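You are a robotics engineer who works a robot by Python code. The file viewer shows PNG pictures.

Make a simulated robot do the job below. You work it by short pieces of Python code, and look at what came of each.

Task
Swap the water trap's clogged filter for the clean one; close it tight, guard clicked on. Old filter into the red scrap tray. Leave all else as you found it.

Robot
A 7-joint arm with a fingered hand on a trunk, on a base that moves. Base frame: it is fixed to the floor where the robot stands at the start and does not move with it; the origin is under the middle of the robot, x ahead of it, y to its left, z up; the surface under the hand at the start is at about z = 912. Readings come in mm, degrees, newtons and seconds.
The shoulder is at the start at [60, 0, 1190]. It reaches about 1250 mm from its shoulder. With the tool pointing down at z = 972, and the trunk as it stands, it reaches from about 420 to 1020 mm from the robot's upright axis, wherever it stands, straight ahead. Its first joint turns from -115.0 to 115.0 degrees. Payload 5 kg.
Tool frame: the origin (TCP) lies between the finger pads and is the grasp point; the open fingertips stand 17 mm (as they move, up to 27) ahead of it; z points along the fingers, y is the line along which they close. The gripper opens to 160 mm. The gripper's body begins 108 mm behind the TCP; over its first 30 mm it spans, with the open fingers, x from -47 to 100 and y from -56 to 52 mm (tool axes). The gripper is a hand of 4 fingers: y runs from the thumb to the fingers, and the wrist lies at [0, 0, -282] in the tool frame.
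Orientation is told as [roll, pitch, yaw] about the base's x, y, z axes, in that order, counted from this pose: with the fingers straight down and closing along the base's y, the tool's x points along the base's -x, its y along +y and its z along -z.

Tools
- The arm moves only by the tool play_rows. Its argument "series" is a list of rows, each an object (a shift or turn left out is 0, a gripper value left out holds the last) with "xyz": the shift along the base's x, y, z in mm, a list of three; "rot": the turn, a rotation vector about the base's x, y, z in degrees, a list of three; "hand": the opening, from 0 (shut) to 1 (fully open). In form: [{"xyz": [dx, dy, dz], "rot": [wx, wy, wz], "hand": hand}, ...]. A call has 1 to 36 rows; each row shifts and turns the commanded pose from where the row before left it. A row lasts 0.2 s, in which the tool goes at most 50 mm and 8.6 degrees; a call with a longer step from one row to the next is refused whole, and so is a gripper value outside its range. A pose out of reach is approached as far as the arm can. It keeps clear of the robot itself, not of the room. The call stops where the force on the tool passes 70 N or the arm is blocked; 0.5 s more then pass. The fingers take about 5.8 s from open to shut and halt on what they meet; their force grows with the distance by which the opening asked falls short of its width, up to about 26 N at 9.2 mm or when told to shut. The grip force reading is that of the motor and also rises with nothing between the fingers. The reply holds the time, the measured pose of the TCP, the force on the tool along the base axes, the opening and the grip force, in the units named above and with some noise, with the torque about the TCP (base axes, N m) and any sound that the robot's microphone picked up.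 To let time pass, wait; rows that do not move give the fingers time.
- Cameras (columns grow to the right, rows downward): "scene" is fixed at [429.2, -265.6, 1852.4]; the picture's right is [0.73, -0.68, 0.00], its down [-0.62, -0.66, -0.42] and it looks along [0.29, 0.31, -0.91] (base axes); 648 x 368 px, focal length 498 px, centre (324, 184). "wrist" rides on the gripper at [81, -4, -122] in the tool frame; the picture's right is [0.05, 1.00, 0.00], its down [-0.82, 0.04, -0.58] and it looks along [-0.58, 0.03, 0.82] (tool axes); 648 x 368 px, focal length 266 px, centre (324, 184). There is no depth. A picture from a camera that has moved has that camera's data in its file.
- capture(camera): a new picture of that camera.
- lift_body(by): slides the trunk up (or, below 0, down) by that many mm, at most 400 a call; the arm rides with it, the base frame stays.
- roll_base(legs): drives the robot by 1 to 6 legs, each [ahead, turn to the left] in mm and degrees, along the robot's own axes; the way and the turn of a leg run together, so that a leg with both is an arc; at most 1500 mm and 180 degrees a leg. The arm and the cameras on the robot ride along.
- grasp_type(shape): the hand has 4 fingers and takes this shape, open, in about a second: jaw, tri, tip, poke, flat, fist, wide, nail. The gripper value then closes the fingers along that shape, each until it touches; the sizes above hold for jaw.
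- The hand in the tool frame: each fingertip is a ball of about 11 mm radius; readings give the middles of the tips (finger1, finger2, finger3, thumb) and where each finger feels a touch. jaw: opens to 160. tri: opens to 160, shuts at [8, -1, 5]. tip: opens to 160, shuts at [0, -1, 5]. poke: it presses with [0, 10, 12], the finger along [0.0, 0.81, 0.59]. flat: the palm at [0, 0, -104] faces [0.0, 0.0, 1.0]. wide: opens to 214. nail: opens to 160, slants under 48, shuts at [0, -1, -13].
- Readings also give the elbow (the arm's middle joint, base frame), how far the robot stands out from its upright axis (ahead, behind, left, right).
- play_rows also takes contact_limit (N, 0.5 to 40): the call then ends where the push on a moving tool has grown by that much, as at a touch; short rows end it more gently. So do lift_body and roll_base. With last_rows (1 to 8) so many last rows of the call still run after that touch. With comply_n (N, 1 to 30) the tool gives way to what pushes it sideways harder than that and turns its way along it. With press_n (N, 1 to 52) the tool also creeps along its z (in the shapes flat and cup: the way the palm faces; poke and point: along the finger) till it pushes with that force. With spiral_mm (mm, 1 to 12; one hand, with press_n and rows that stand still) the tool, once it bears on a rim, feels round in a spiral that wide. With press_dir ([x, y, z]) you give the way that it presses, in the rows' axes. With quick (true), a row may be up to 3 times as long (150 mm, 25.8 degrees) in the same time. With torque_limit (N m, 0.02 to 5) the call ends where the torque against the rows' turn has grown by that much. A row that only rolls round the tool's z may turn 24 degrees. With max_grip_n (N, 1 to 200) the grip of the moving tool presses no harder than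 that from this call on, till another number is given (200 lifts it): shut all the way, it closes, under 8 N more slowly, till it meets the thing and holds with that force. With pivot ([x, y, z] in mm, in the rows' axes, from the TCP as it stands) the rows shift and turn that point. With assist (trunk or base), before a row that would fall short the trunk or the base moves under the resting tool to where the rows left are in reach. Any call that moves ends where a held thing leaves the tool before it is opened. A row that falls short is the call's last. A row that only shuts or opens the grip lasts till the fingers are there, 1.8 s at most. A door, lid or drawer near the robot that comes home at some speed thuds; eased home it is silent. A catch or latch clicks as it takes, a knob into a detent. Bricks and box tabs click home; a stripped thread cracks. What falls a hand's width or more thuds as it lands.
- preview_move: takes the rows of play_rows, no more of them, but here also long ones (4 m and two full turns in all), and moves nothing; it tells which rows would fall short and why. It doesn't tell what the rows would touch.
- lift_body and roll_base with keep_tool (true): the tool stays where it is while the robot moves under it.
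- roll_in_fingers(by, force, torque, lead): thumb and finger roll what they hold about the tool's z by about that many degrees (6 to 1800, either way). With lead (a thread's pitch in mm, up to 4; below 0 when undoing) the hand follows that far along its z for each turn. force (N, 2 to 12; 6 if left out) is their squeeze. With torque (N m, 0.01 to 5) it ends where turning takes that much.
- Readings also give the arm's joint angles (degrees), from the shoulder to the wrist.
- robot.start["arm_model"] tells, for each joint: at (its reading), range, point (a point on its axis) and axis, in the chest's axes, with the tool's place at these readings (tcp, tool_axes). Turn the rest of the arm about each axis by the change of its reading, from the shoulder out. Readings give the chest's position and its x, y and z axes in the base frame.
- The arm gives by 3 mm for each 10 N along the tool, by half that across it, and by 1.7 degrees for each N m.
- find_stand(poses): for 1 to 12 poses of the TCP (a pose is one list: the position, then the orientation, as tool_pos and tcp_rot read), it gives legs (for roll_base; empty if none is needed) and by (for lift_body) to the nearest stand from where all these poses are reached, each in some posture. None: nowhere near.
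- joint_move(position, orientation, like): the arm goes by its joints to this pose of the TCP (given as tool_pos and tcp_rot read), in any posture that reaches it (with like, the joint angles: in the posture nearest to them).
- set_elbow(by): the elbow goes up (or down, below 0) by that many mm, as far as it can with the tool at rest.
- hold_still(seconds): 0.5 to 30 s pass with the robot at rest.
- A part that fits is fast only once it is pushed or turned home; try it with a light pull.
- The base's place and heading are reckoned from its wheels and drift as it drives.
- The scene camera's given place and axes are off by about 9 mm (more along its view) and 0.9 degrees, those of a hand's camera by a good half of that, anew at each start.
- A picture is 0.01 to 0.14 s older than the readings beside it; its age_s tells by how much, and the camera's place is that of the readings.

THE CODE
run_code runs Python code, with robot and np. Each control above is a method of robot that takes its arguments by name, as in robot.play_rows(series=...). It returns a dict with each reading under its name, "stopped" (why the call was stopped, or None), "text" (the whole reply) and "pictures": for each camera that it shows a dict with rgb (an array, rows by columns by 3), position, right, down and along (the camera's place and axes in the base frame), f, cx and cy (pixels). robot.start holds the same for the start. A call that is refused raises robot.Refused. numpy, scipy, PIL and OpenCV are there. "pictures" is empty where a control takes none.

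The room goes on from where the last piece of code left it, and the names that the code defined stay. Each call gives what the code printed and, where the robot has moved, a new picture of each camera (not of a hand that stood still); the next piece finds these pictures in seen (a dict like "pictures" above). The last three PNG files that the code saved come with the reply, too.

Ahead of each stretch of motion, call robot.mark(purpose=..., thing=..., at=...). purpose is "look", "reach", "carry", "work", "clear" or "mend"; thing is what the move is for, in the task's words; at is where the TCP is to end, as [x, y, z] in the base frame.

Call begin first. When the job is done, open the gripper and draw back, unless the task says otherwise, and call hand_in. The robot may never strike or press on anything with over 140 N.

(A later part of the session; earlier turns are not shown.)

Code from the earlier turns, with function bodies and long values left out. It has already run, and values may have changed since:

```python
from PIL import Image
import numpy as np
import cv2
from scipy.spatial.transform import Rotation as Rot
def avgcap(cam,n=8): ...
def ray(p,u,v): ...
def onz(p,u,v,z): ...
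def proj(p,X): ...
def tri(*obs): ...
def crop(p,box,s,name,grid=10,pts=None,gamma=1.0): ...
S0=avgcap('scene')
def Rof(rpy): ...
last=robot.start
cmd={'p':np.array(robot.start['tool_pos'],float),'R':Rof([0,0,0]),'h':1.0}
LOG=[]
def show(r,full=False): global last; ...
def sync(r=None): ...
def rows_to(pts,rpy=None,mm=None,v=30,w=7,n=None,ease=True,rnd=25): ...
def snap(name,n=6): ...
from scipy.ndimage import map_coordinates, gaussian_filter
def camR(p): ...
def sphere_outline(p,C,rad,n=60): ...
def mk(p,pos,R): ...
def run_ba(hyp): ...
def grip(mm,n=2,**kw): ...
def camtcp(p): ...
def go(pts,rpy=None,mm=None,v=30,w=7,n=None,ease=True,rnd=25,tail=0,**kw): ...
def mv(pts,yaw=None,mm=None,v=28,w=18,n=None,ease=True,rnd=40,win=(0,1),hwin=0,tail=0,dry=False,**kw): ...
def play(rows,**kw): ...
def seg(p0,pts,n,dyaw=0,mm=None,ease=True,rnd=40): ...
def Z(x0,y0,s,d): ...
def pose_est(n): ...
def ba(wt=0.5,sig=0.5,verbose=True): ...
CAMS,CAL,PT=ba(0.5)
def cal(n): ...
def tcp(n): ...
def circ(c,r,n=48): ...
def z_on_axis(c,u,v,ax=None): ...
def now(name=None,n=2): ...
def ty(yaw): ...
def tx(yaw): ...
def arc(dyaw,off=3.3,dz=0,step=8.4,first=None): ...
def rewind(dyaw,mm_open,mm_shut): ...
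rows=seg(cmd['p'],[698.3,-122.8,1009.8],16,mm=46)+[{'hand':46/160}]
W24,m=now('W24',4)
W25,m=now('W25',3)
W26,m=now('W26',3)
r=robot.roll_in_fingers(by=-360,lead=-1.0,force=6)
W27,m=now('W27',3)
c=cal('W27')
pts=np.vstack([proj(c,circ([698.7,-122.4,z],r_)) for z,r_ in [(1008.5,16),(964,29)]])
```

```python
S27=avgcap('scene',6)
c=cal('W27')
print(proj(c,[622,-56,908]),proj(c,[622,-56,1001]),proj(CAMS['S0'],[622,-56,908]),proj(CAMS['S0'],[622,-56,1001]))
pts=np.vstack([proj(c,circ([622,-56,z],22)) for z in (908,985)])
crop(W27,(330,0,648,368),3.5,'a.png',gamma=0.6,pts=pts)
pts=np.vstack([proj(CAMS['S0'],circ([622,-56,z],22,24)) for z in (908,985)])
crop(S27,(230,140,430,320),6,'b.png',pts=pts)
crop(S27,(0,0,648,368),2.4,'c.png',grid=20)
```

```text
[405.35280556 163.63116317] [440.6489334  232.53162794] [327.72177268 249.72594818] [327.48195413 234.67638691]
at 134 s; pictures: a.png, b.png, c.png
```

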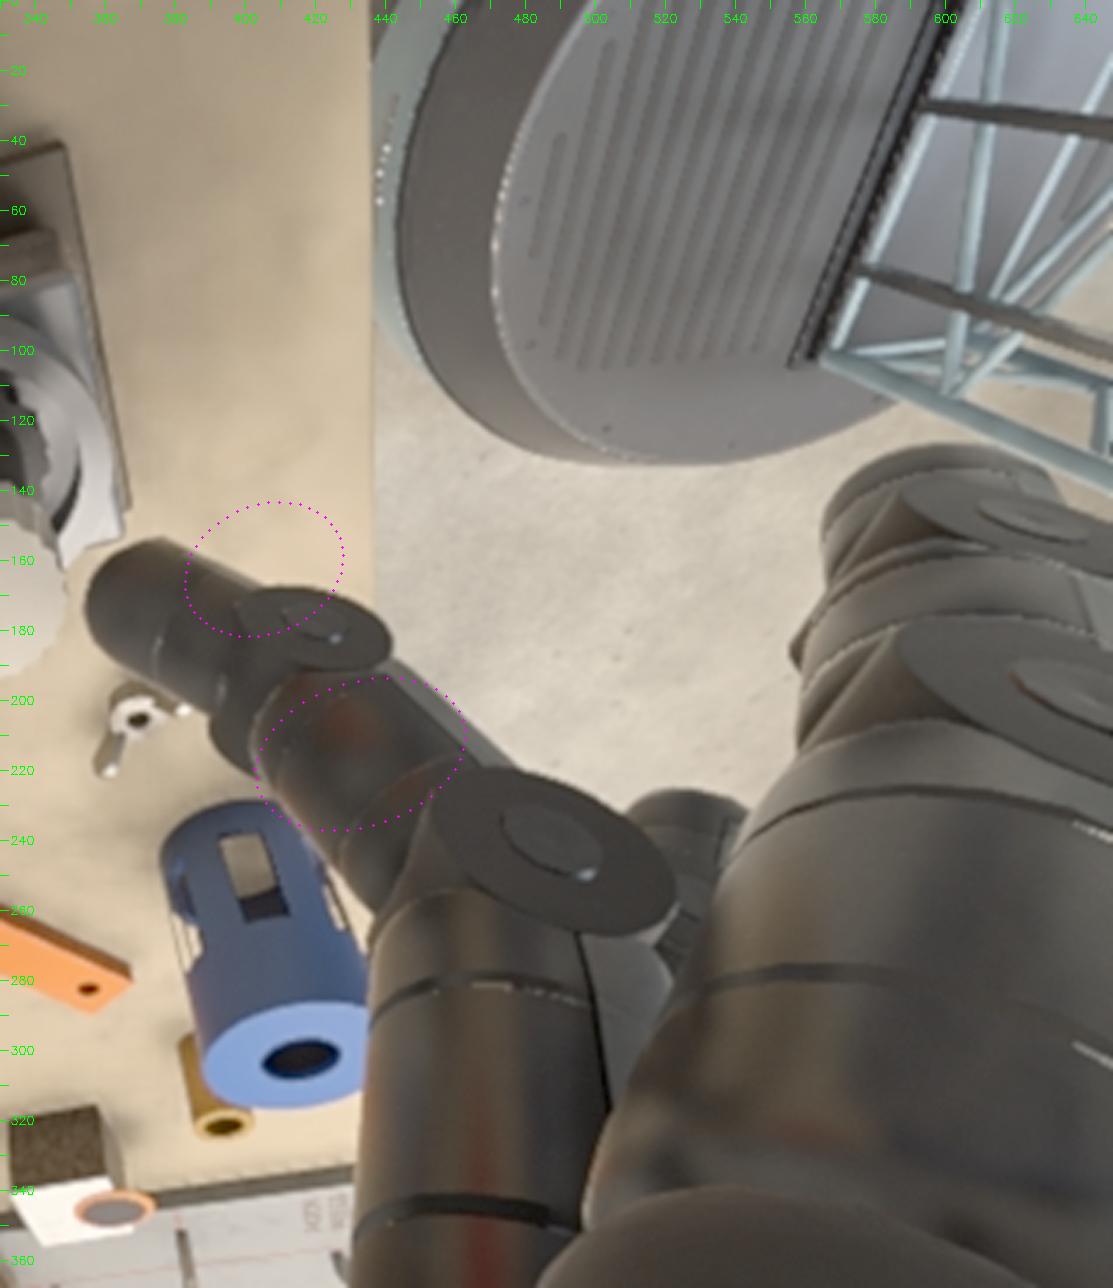

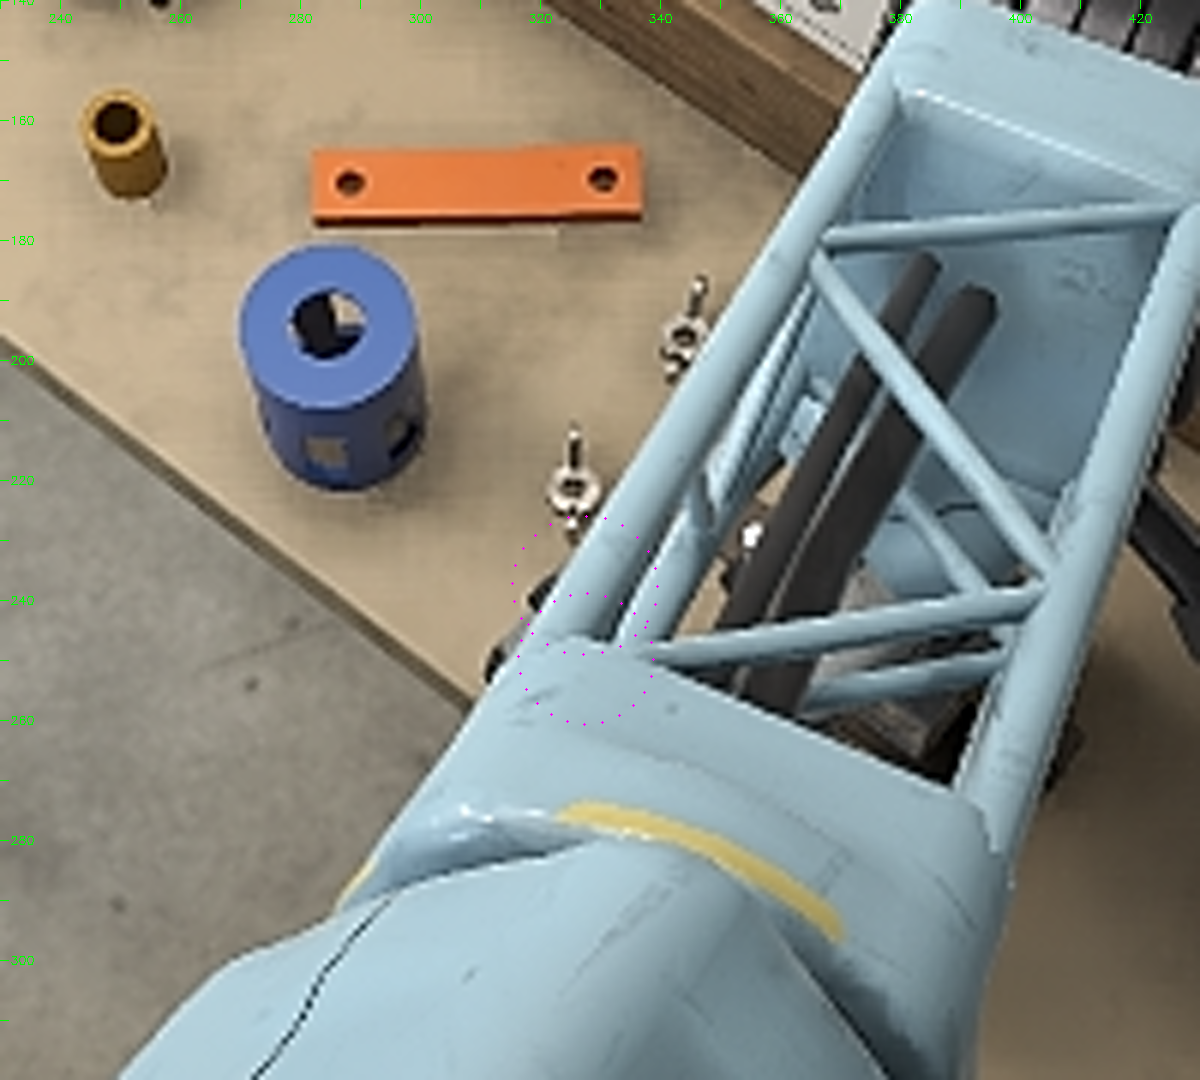

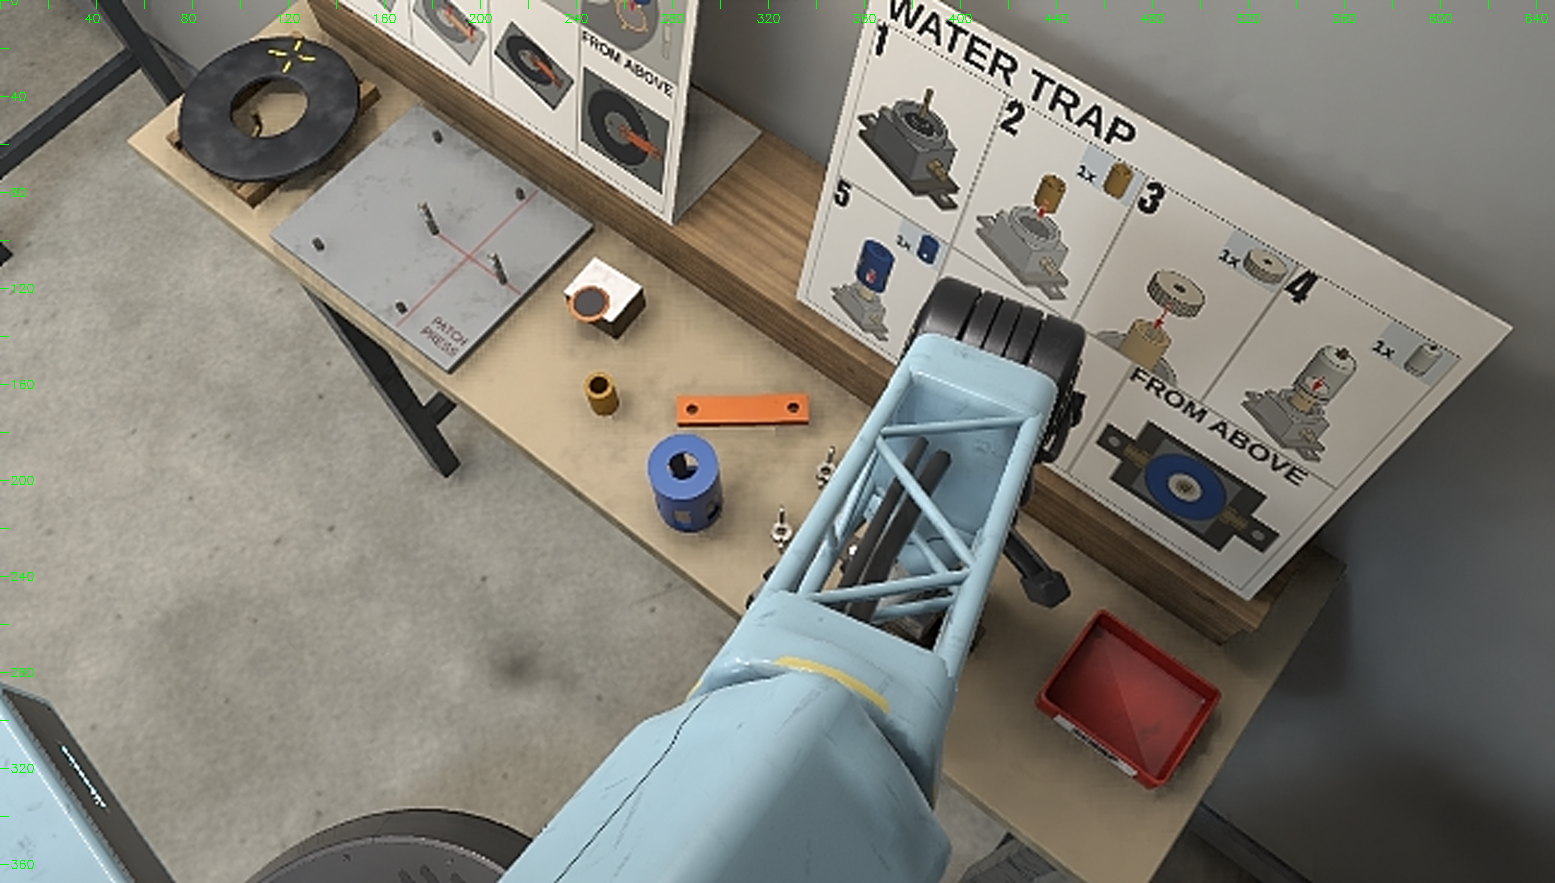

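```python
def diffimg(A,B,name,s=2.4,g=6):
    a=A['rgb'].astype(float);b=B['rgb'].astype(float)
    la=np.log(gaussian_filter(a,(0.7,0.7,0))+8);lb=np.log(gaussian_filter(b,(0.7,0.7,0))+8)
    d=la-lb; d-=np.median(d,axis=(0,1))
    im=np.clip(128+d*100*g,0,255).astype(np.uint8)
    Image.fromarray(cv2.resize(im,None,fx=s,fy=s,interpolation=cv2.INTER_CUBIC)).save(name)
diffimg(S27,S0,'a.png',g=4)
W27=avgcap('wrist',10)
crop(W27,(420,0,648,250),5,'b.png',gamma=0.9)
SC=CAMS['S0']
print('poster corners',onz(SC,327,127.5,1003),onz(SC,797/2.4,298/2.4,1003),onz(SC,516,254,1003),onz(SC,1249/2.4,598/2.4,1003))
print(proj(SC,[560,-80,0]),proj(c,[560,-80,0]))
for uv in [(440,135),(560,135),(440,190),(560,230),(437,60)]: print(uv,onz(c,*uv,0))
```

```text
poster corners [ 773.37594764  103.62127117 1003.        ] [ 785.82900513  102.15228538 1003.        ] [ 834.6961048  -309.83918138 1003.        ] [ 847.27624969 -309.78995854 1003.        ]
[320.99804673 339.54444654] [357.23268089  28.5174606 ]
(440, 135) [193.71632573 395.85266489   0.        ]
(560, 135) [-371.35962975  465.34376163    0.        ]
(440, 190) [148.62002035 724.78300001   0.        ]
(560, 230) [-628.66859403 1132.26816433    0.        ]
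(437, 60) [250.81437438  64.46223266   0.        ]
at 134 s; pictures: a.png, b.png
```

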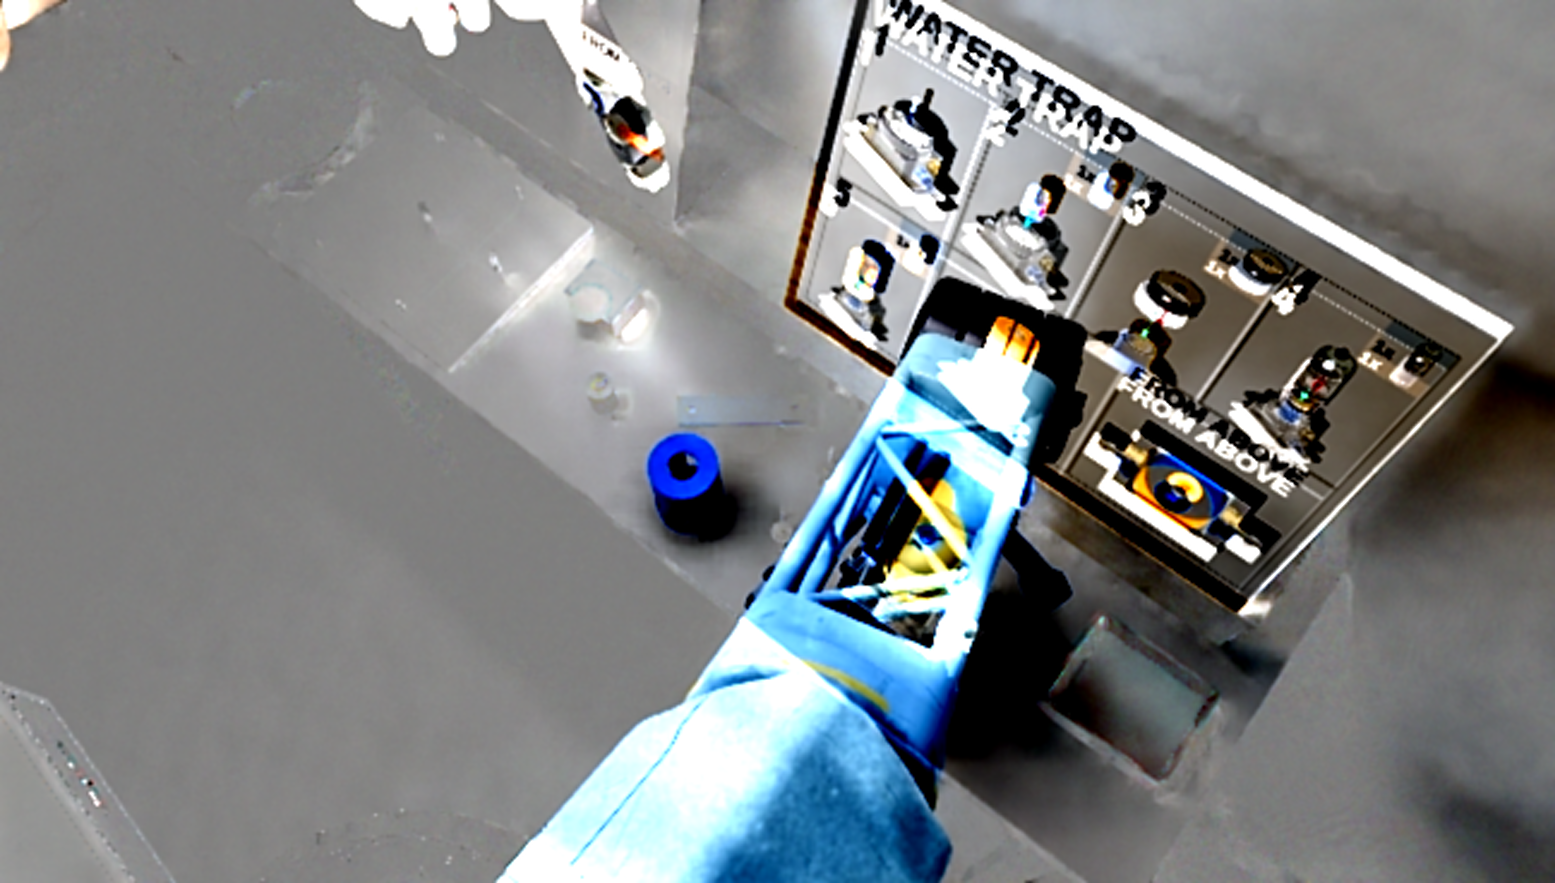

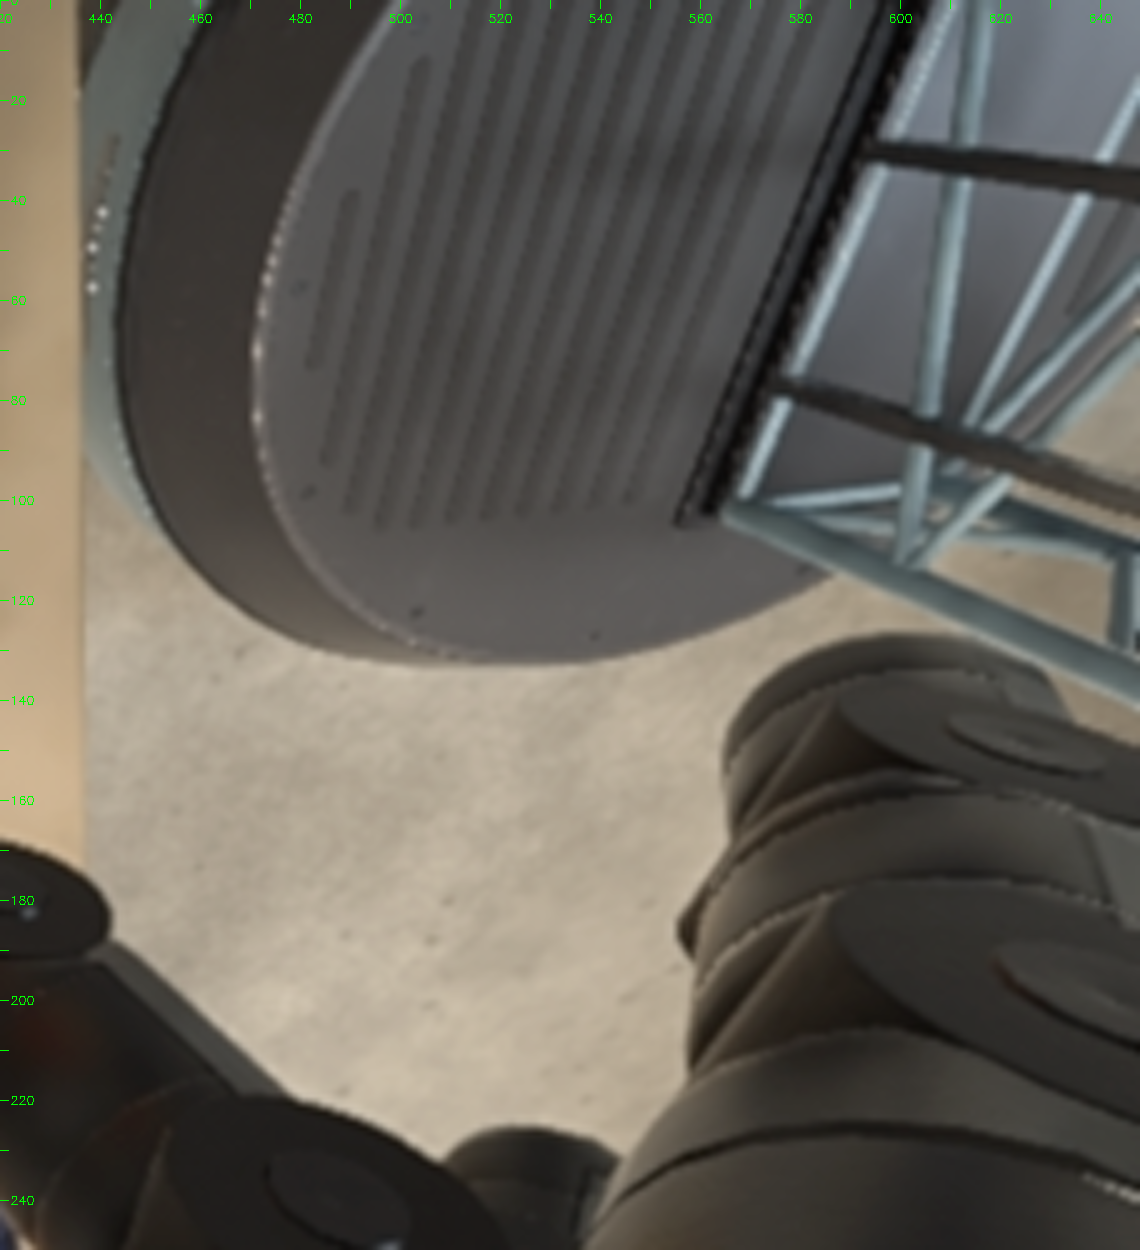

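```python
cmd['p']=np.array([699.6,-123.6,1009.6]);cmd['yaw']=79.9
# take out the 1 degree lean that the roll left, and wind back
fix=Rot.from_matrix(Rof([0,0,79.9])@Rof([1.0,0.05,79.9]).T).as_rotvec(degrees=True)
rows=[{'xyz':[-1.2,0.8,0],'rot':[float(fix[0]),float(fix[1]),0],'hand':44/160}]+[{'rot':[0,0,-89.9/4]}]*4+[{'xyz':[0,0,0]}]
play(rows)
W28,m=now('W28',6);S28=avgcap('scene',6)
c=cal('W28')
pts=np.vstack([proj(c,circ([698.7,-122.4,z],r_)) for z,r_ in [(1008.5,16),(964,29)]])
crop(W28,(250,80,390,220),7,'a.png',gamma=0.7,pts=pts)
diffimg(S28,S0,'b.png',g=3)
```

```text
clock: 135.6 | tool_pos: [697.6, -121.8, 1008.1] | tcp_rot: [-0.1, 0.1, -10.3] | contact_force: [-0.7, -0.4, -0.4] | torque: [-0.01, 0.05, 0.05] | opening: 43.7 | gripper_force: 0.1 | shape: tip | fingertips: [[29.6, 124.6, -15.8], [0.3, 33.2, 6.0], [-29.7, 124.2, -14.8], [0.7, -34.1, 4.3]] | joint angles: [34.3, 35.3, 31.1, 104.4, -24.2, 47.1, -70.8] | joints allow a turn about the tool's z of: [310.0, -130.0]
cam [ 698.1 -122.7 1009.8] [ -0.11   0.11 -10.24] mean [ 697.8 -122.2 1009. ] cmd [ 698.4 -122.8 1009.6] -10.0
at 136 s; pictures: scene, wrist, a.png, b.png
```

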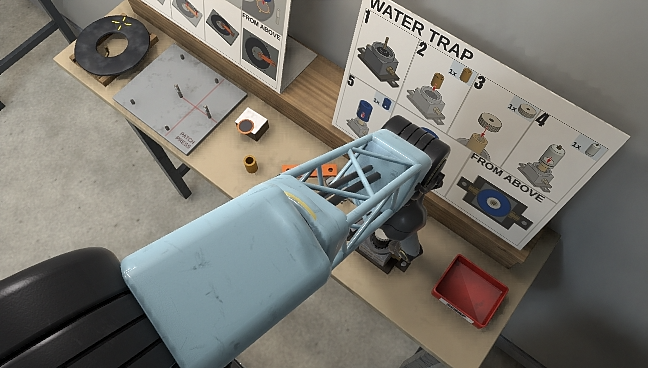

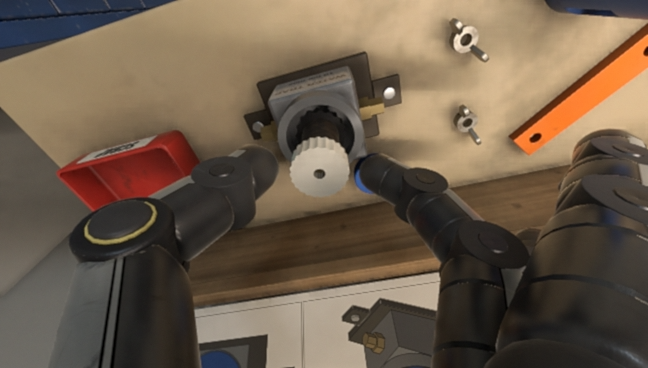

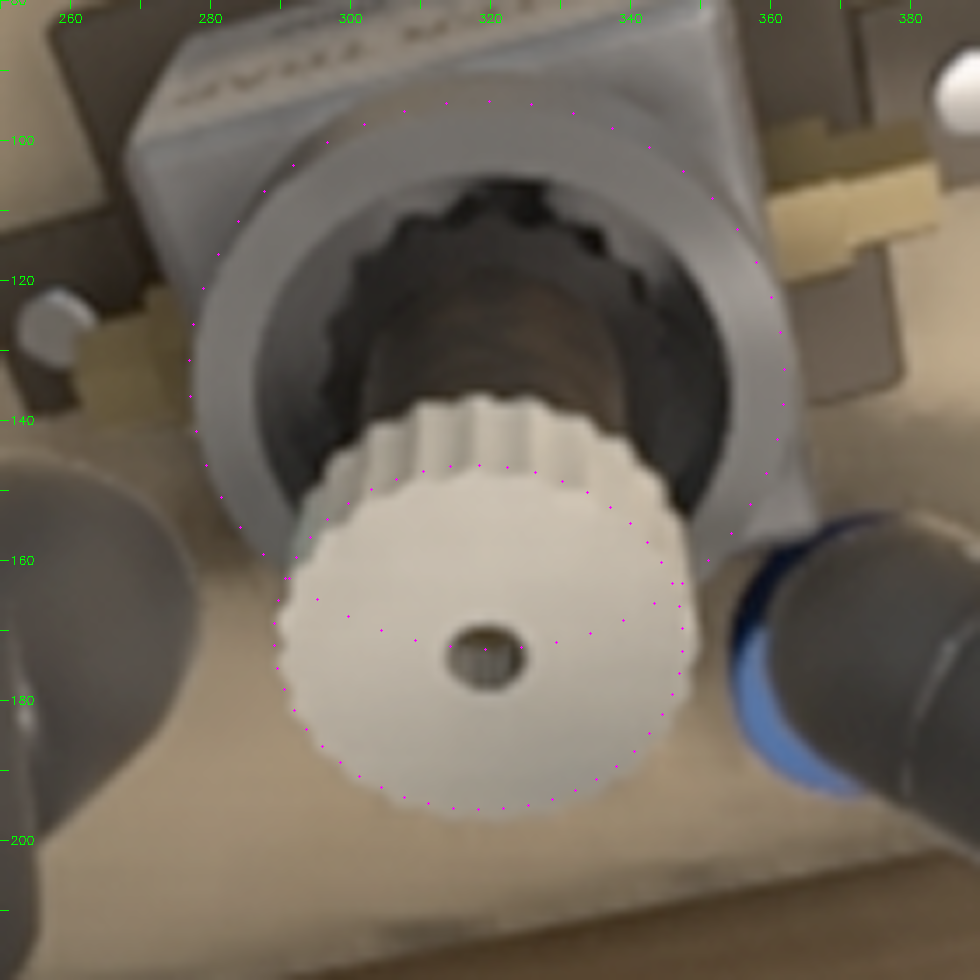

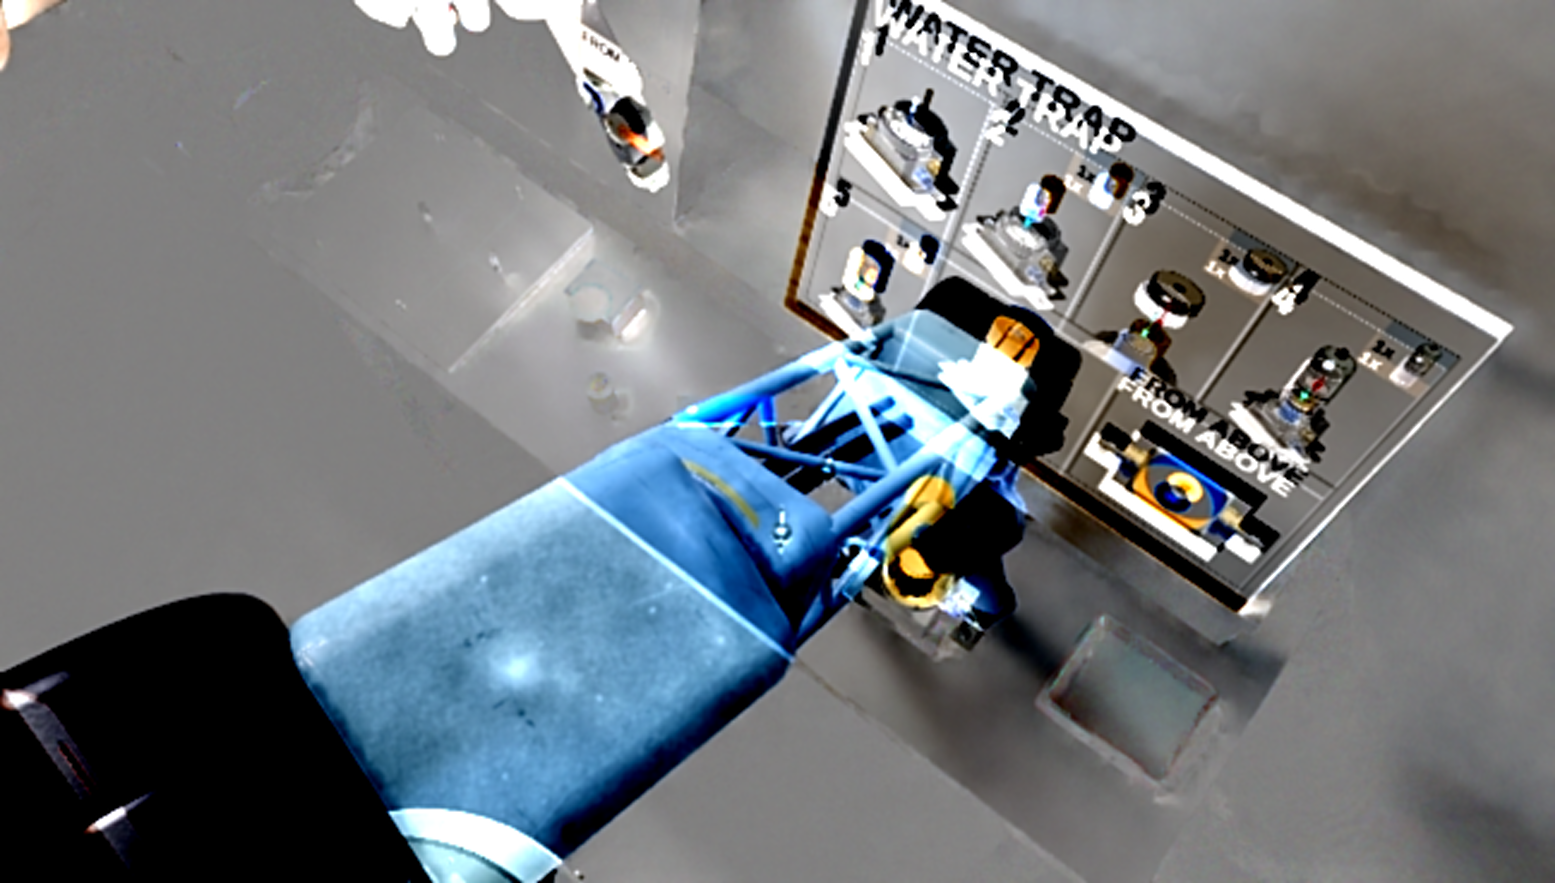

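```python
Z3=[{'xyz':[0,0,0]}]*3
def brief(r): print(r['clock'],r['tool_pos'],r['tcp_rot'],'F',r.get('mean force',r['contact_force']),'T',r['torque'],'open',r['opening'],'g',r['gripper_force'],'touch',r.get('touch'),r.get('heard'),r['stopped'])
_show=show
def show(r,full=False):
    global last
    last=r; LOG.append({k:v for k,v in r.items() if k!='pictures'})
    if full: print(r['text'])
    else: brief(r)
print(list(last.keys()))
robot.mark(purpose='work',thing='filter nut',at=[698.6,-122.3,1014])
turned=367
for k in range(2):
    if k: play([{'hand':42/160}]+[{'xyz':[0,0,-1.5]}]+[{'rot':[0,0,-21]}]*5)
    r=play([{'hand':20/160},{'xyz':[0,0,2.0]}]+[{'rot':[0,0,21]}]*5+Z3,max_grip_n=10); turned+=105
    if r['mean force'][2]>-0.9 or r['stopped']: break
W29,m=now('W29',4);S29=avgcap('scene',3)
c=cal('W29')
pts=np.vstack([proj(c,circ([698.7,-122.4,z],r_)) for z,r_ in [(1010,16),(964,29)]])
crop(W29,(250,80,390,220),7,'a.png',gamma=0.7,pts=pts)
```

```text
['stopped', 'text', 'clock', 'tool_pos', 'tcp_rot', 'contact_force', 'torque', 'opening', 'gripper_force', 'shape', 'fingertips', 'joint angles', 'elbow', "joints allow a turn about the tool's z of", 'trunk travel left (down, up)', 'robot x, y, heading', 'stands out', 'chest position', 'chest axes', 'pictures']
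138.6 [698.1, -123.5, 1009.3] [0.2, 0.0, 95.2] F [2.54, -2.32, -3.33] T [-0.01, -0.06, -0.04] open 26.7 g 9.7 touch [None, [0.3, 14.2, 5.8], None, [-0.6, -15.7, 4.9]] None None
142.0 [697.7, -122.0, 1009.4] [0.2, 0.0, -10.4] F [-0.4, -0.7, 0.0] T [0.02, -0.02, 0.01] open 41.4 g 0.0 touch None None None
144.7 [697.8, -123.1, 1010.0] [0.1, 0.0, 95.1] F [2.23, -1.73, -3.31] T [-0.04, -0.04, 0.0] open 25.1 g 9.9 touch [None, [0.1, 14.8, 6.7], None, [-0.2, -16.5, 4.7]] None None
cam [ 699.3 -123.8 1010.9] [ 0.12  0.09 95.25] mean [ 698.6 -123.4 1010.4] cmd [ 698.4 -122.8 1012.1] 95.0
at 145 s; pictures: scene, wrist, a.png
```

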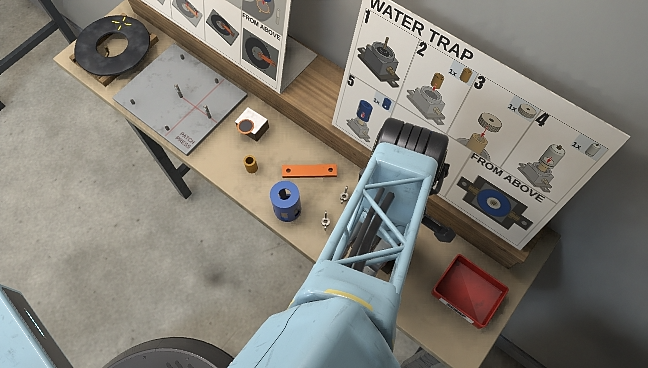

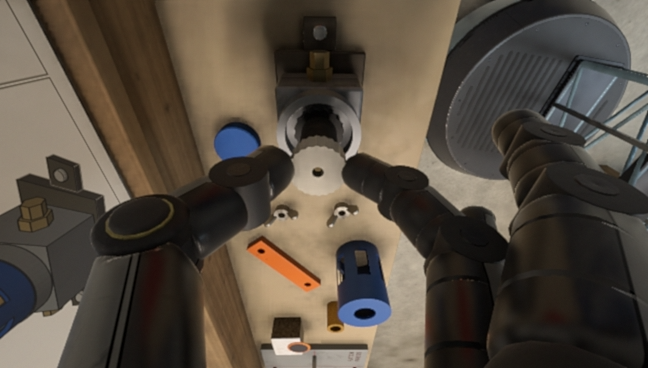

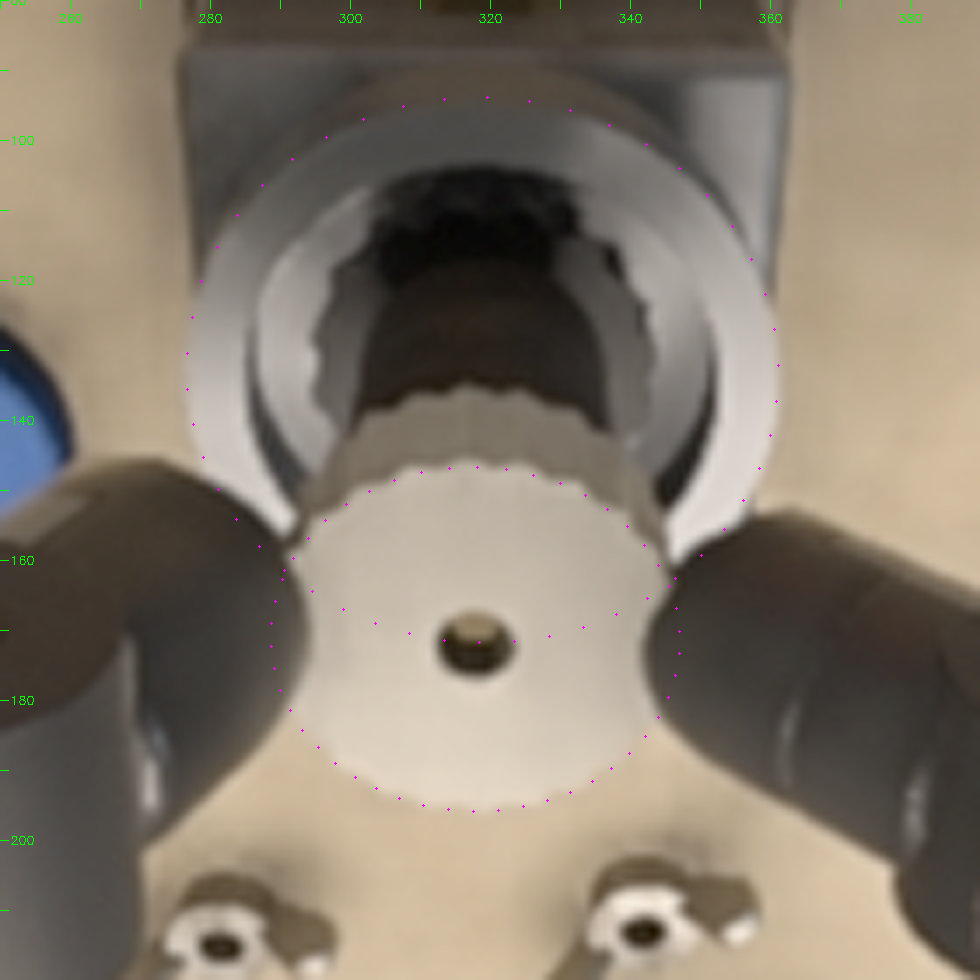

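```python
def nut_undo(nmax,dz=0.4):
    global turned
    for k in range(nmax):
        play([{'hand':42/160}]+[{'xyz':[0,0,-2.0+dz]}]+[{'rot':[0,0,-21]}]*5)
        r=play([{'hand':20/160},{'xyz':[0,0,2.0]}]+[{'rot':[0,0,21]}]*5+Z3); turned+=105
        if r['mean force'][2]>-1.2 or r['stopped']: print('free?');break
nut_undo(4)
print(turned)
W30,m=now('W30',4)
c=cal('W30')
pts=np.vstack([proj(c,circ([698.7,-122.4,z],r_)) for z,r_ in [(1012,16),(964,29)]])
crop(W30,(250,80,390,220),7,'a.png',gamma=0.7,pts=pts)
```

```text
148.1 [697.6, -123.0, 1009.4] [0.1, 0.1, -10.1] F [-0.7, -0.3, -0.2] T [0.07, 0.04, 0.01] open 39.8 g 0.1 touch None None None
150.8 [697.9, -123.8, 1010.5] [-0.1, 0.3, 95.0] F [1.48, -1.67, -2.91] T [0.01, -0.02, -0.02] open 25.0 g 10.2 touch [None, [1.1, 14.6, 6.5], None, [-1.3, -16.5, 4.7]] None None
153.8 [697.4, -123.6, 1010.9] [0.3, -0.1, -10.5] F [-0.9, -0.7, 0.6] T [0.0, -0.01, -0.01] open 41.0 g 0.0 touch None None None
156.7 [697.8, -123.9, 1010.9] [-0.2, 0.1, 95.0] F [1.88, -1.56, -1.25] T [-0.03, 0.01, -0.03] open 27.0 g 9.8 touch [None, [0.8, 15.3, 6.7], None, [-1.4, -17.1, 5.0]] None None
159.6 [697.8, -122.9, 1010.7] [0.1, -0.1, -10.0] F [-0.3, 0.3, 0.4] T [-0.02, 0.04, 0.06] open 41.8 g 0.1 touch None None None
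162.6 [698.4, -123.1, 1010.1] [0.1, -0.1, 94.9] F [1.25, -1.42, -3.31] T [-0.02, -0.02, 0.01] open 25.8 g 10.2 touch [None, [0.8, 15.2, 6.5], None, [-1.0, -16.2, 6.2]] None None
165.5 [698.5, -122.5, 1010.5] [0.1, 0.0, -10.4] F [-0.3, 0.6, -0.1] T [-0.03, 0.01, -0.04] open 42.1 g 0.1 touch None None None
168.3 [698.0, -122.5, 1011.7] [-0.2, 0.1, 95.1] F [0.99, -2.3, -1.69] T [-0.03, -0.02, -0.05] open 26.0 g 9.9 touch [None, [1.2, 15.1, 5.4], None, [-2.1, -15.5, 5.8]] None None
997
cam [ 698.4 -121.9 1012.3] [-0.17  0.01 95.15] mean [ 698.2 -122.2 1012. ] cmd [ 698.4 -122.8 1013.7] 95.0
at 168 s; pictures: scene, wrist, a.png
```

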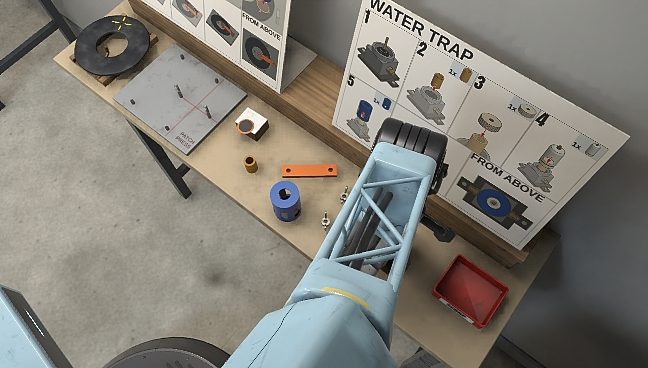

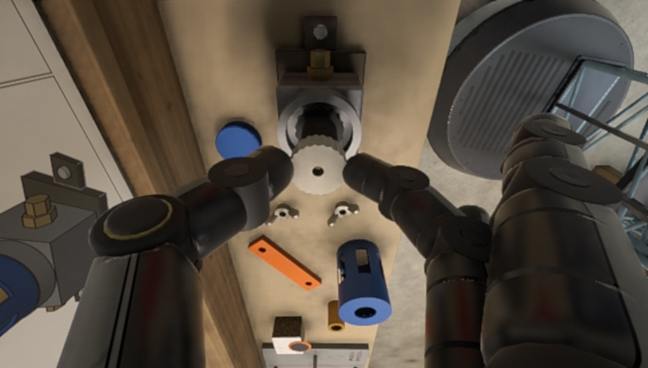

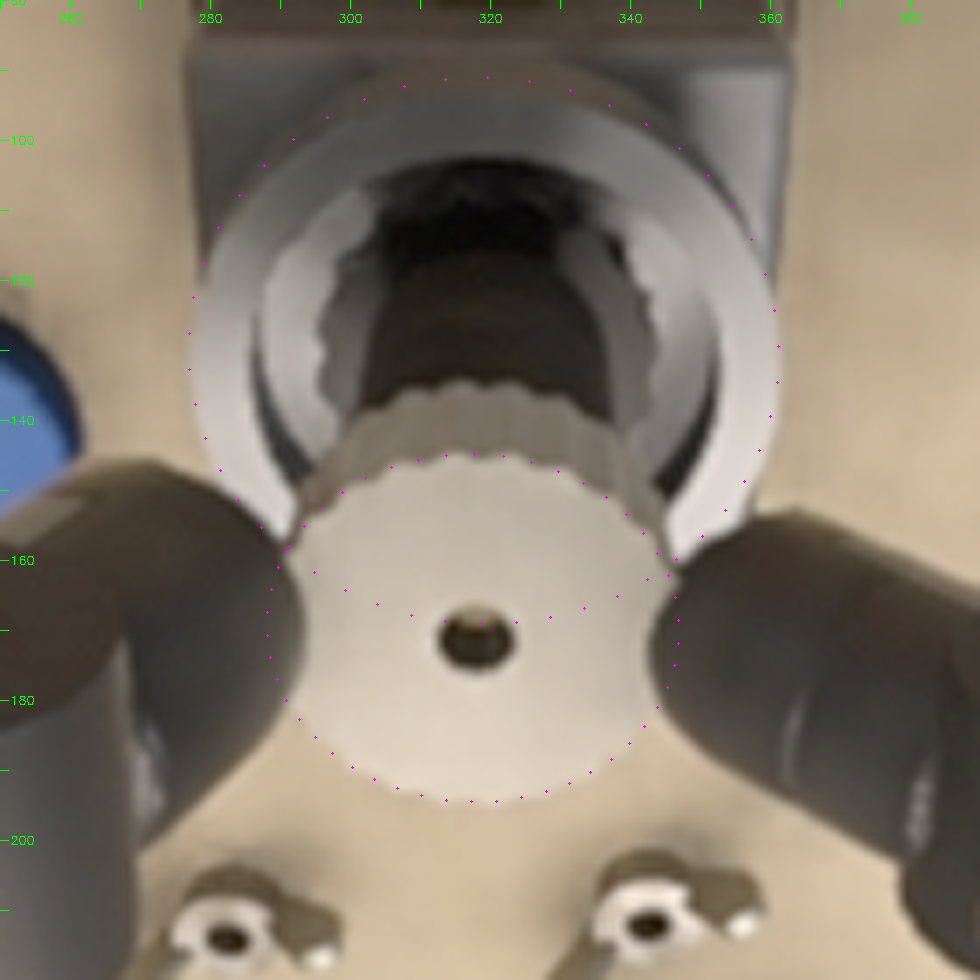

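```python
nut_undo(2,dz=0.45)
print(turned)
W31,m=now('W31',4)
crop(W31,(250,80,390,220),7,'a.png',gamma=0.7)
```

```text
171.3 [697.8, -122.0, 1011.6] [0.1, 0.0, -10.6] F [0.0, -0.6, -0.5] T [0.02, 0.02, 0.04] open 41.4 g 0.1 touch None None None
174.0 [697.4, -124.3, 1013.0] [-0.2, -0.1, 94.9] F [-0.17, -0.99, 0.16] T [-0.01, 0.01, 0.03] open 24.7 g 10.1 touch [None, [2.2, 15.5, 7.0], None, [-2.4, -16.3, 5.0]] None None
free?
1102
cam [ 697.9 -122.1 1014.2] [-0.13 -0.05 94.87] mean [ 697.6 -123.2 1013.6] cmd [ 698.4 -122.8 1014.2] 95.0
at 174 s; pictures: scene, wrist, a.png
```

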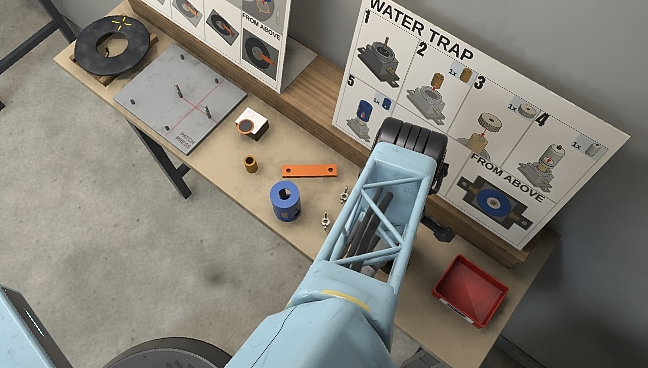

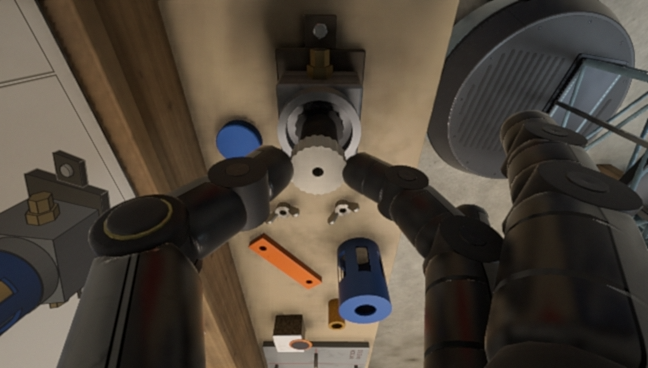

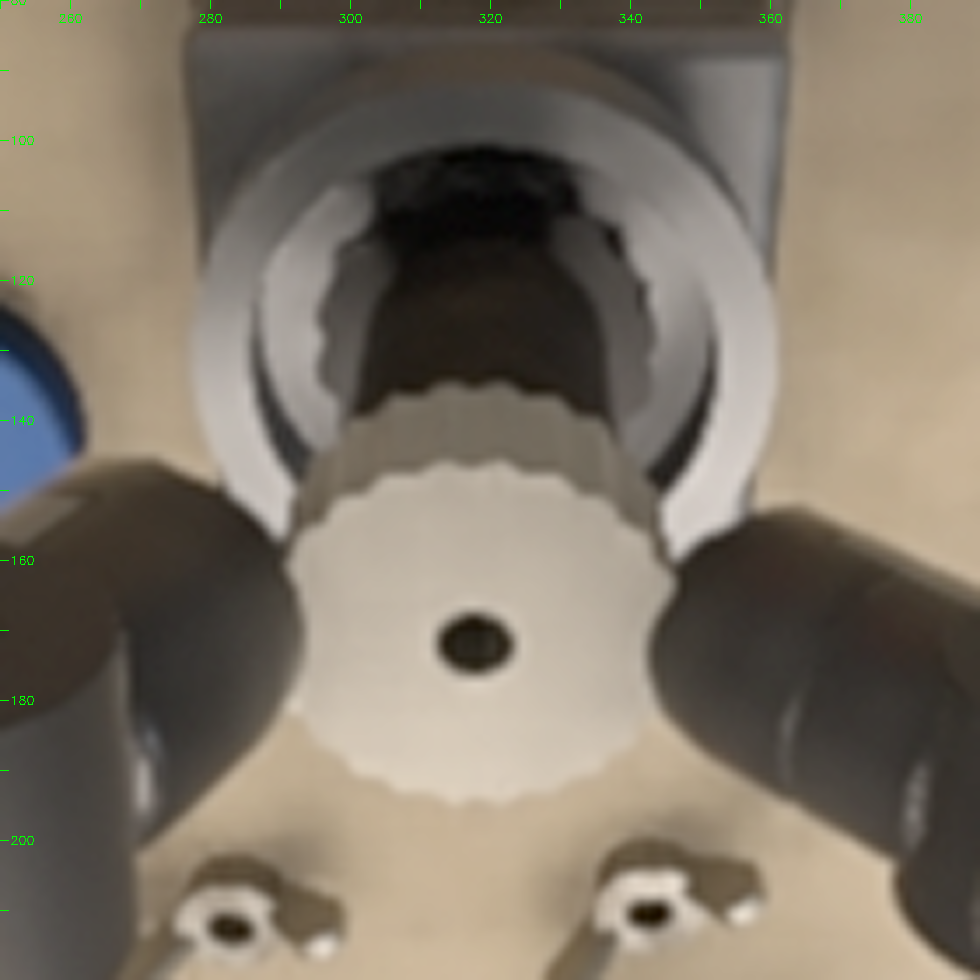

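```python
robot.mark(purpose='carry',thing='filter nut',at=[647,-226,923])
r=mv(cmd['p']+[0,0,16],n=5,ease=False,contact_limit=3)
W32,m=now('W32',4)
if not r['stopped']:
    mv([[647,-226,1036],[647,-226,934]],yaw=30,v=18,w=6.5,rnd=40,win=(0,0.9))
    W33,m=now('W33',4);S33=avgcap('scene',6)
    crop(W33,(200,60,440,240),5,'b.png',gamma=0.8)
    diffimg(S33,S0,'c.png',g=3)
crop(W32,(250,80,390,220),6,'a.png',gamma=0.7)
```

```text
175.7 [698.2, -122.8, 1029.3] [-0.3, -0.2, 94.8] F [-0.3, -0.2, 0.1] T [0.03, 0.0, -0.03] open 24.7 g 9.7 touch [None, [1.4, 14.8, 7.5], None, [-3.0, -16.1, 5.2]] None None
cam [ 697.6 -120.9 1029.5] [-0.14 -0.13 94.83] mean [ 697.9 -121.8 1029.4] cmd [ 698.4 -122.8 1030.2] 95.0
178.5 [646.3, -227.5, 932.3] [0.0, 0.0, 30.3] F [0.8, -0.3, 0.1] T [0.0, -0.01, 0.03] open 24.7 g 9.9 touch [None, [1.6, 15.2, 6.9], None, [-1.9, -15.6, 5.0]] None None
cam [ 645.7 -226.1  933.8] [ 0.09  0.06 30.23] mean [ 646.  -226.8  933. ] cmd [ 647. -226.  934.] 30.0
at 179 s; pictures: scene, wrist, b.png, c.png, a.png
```

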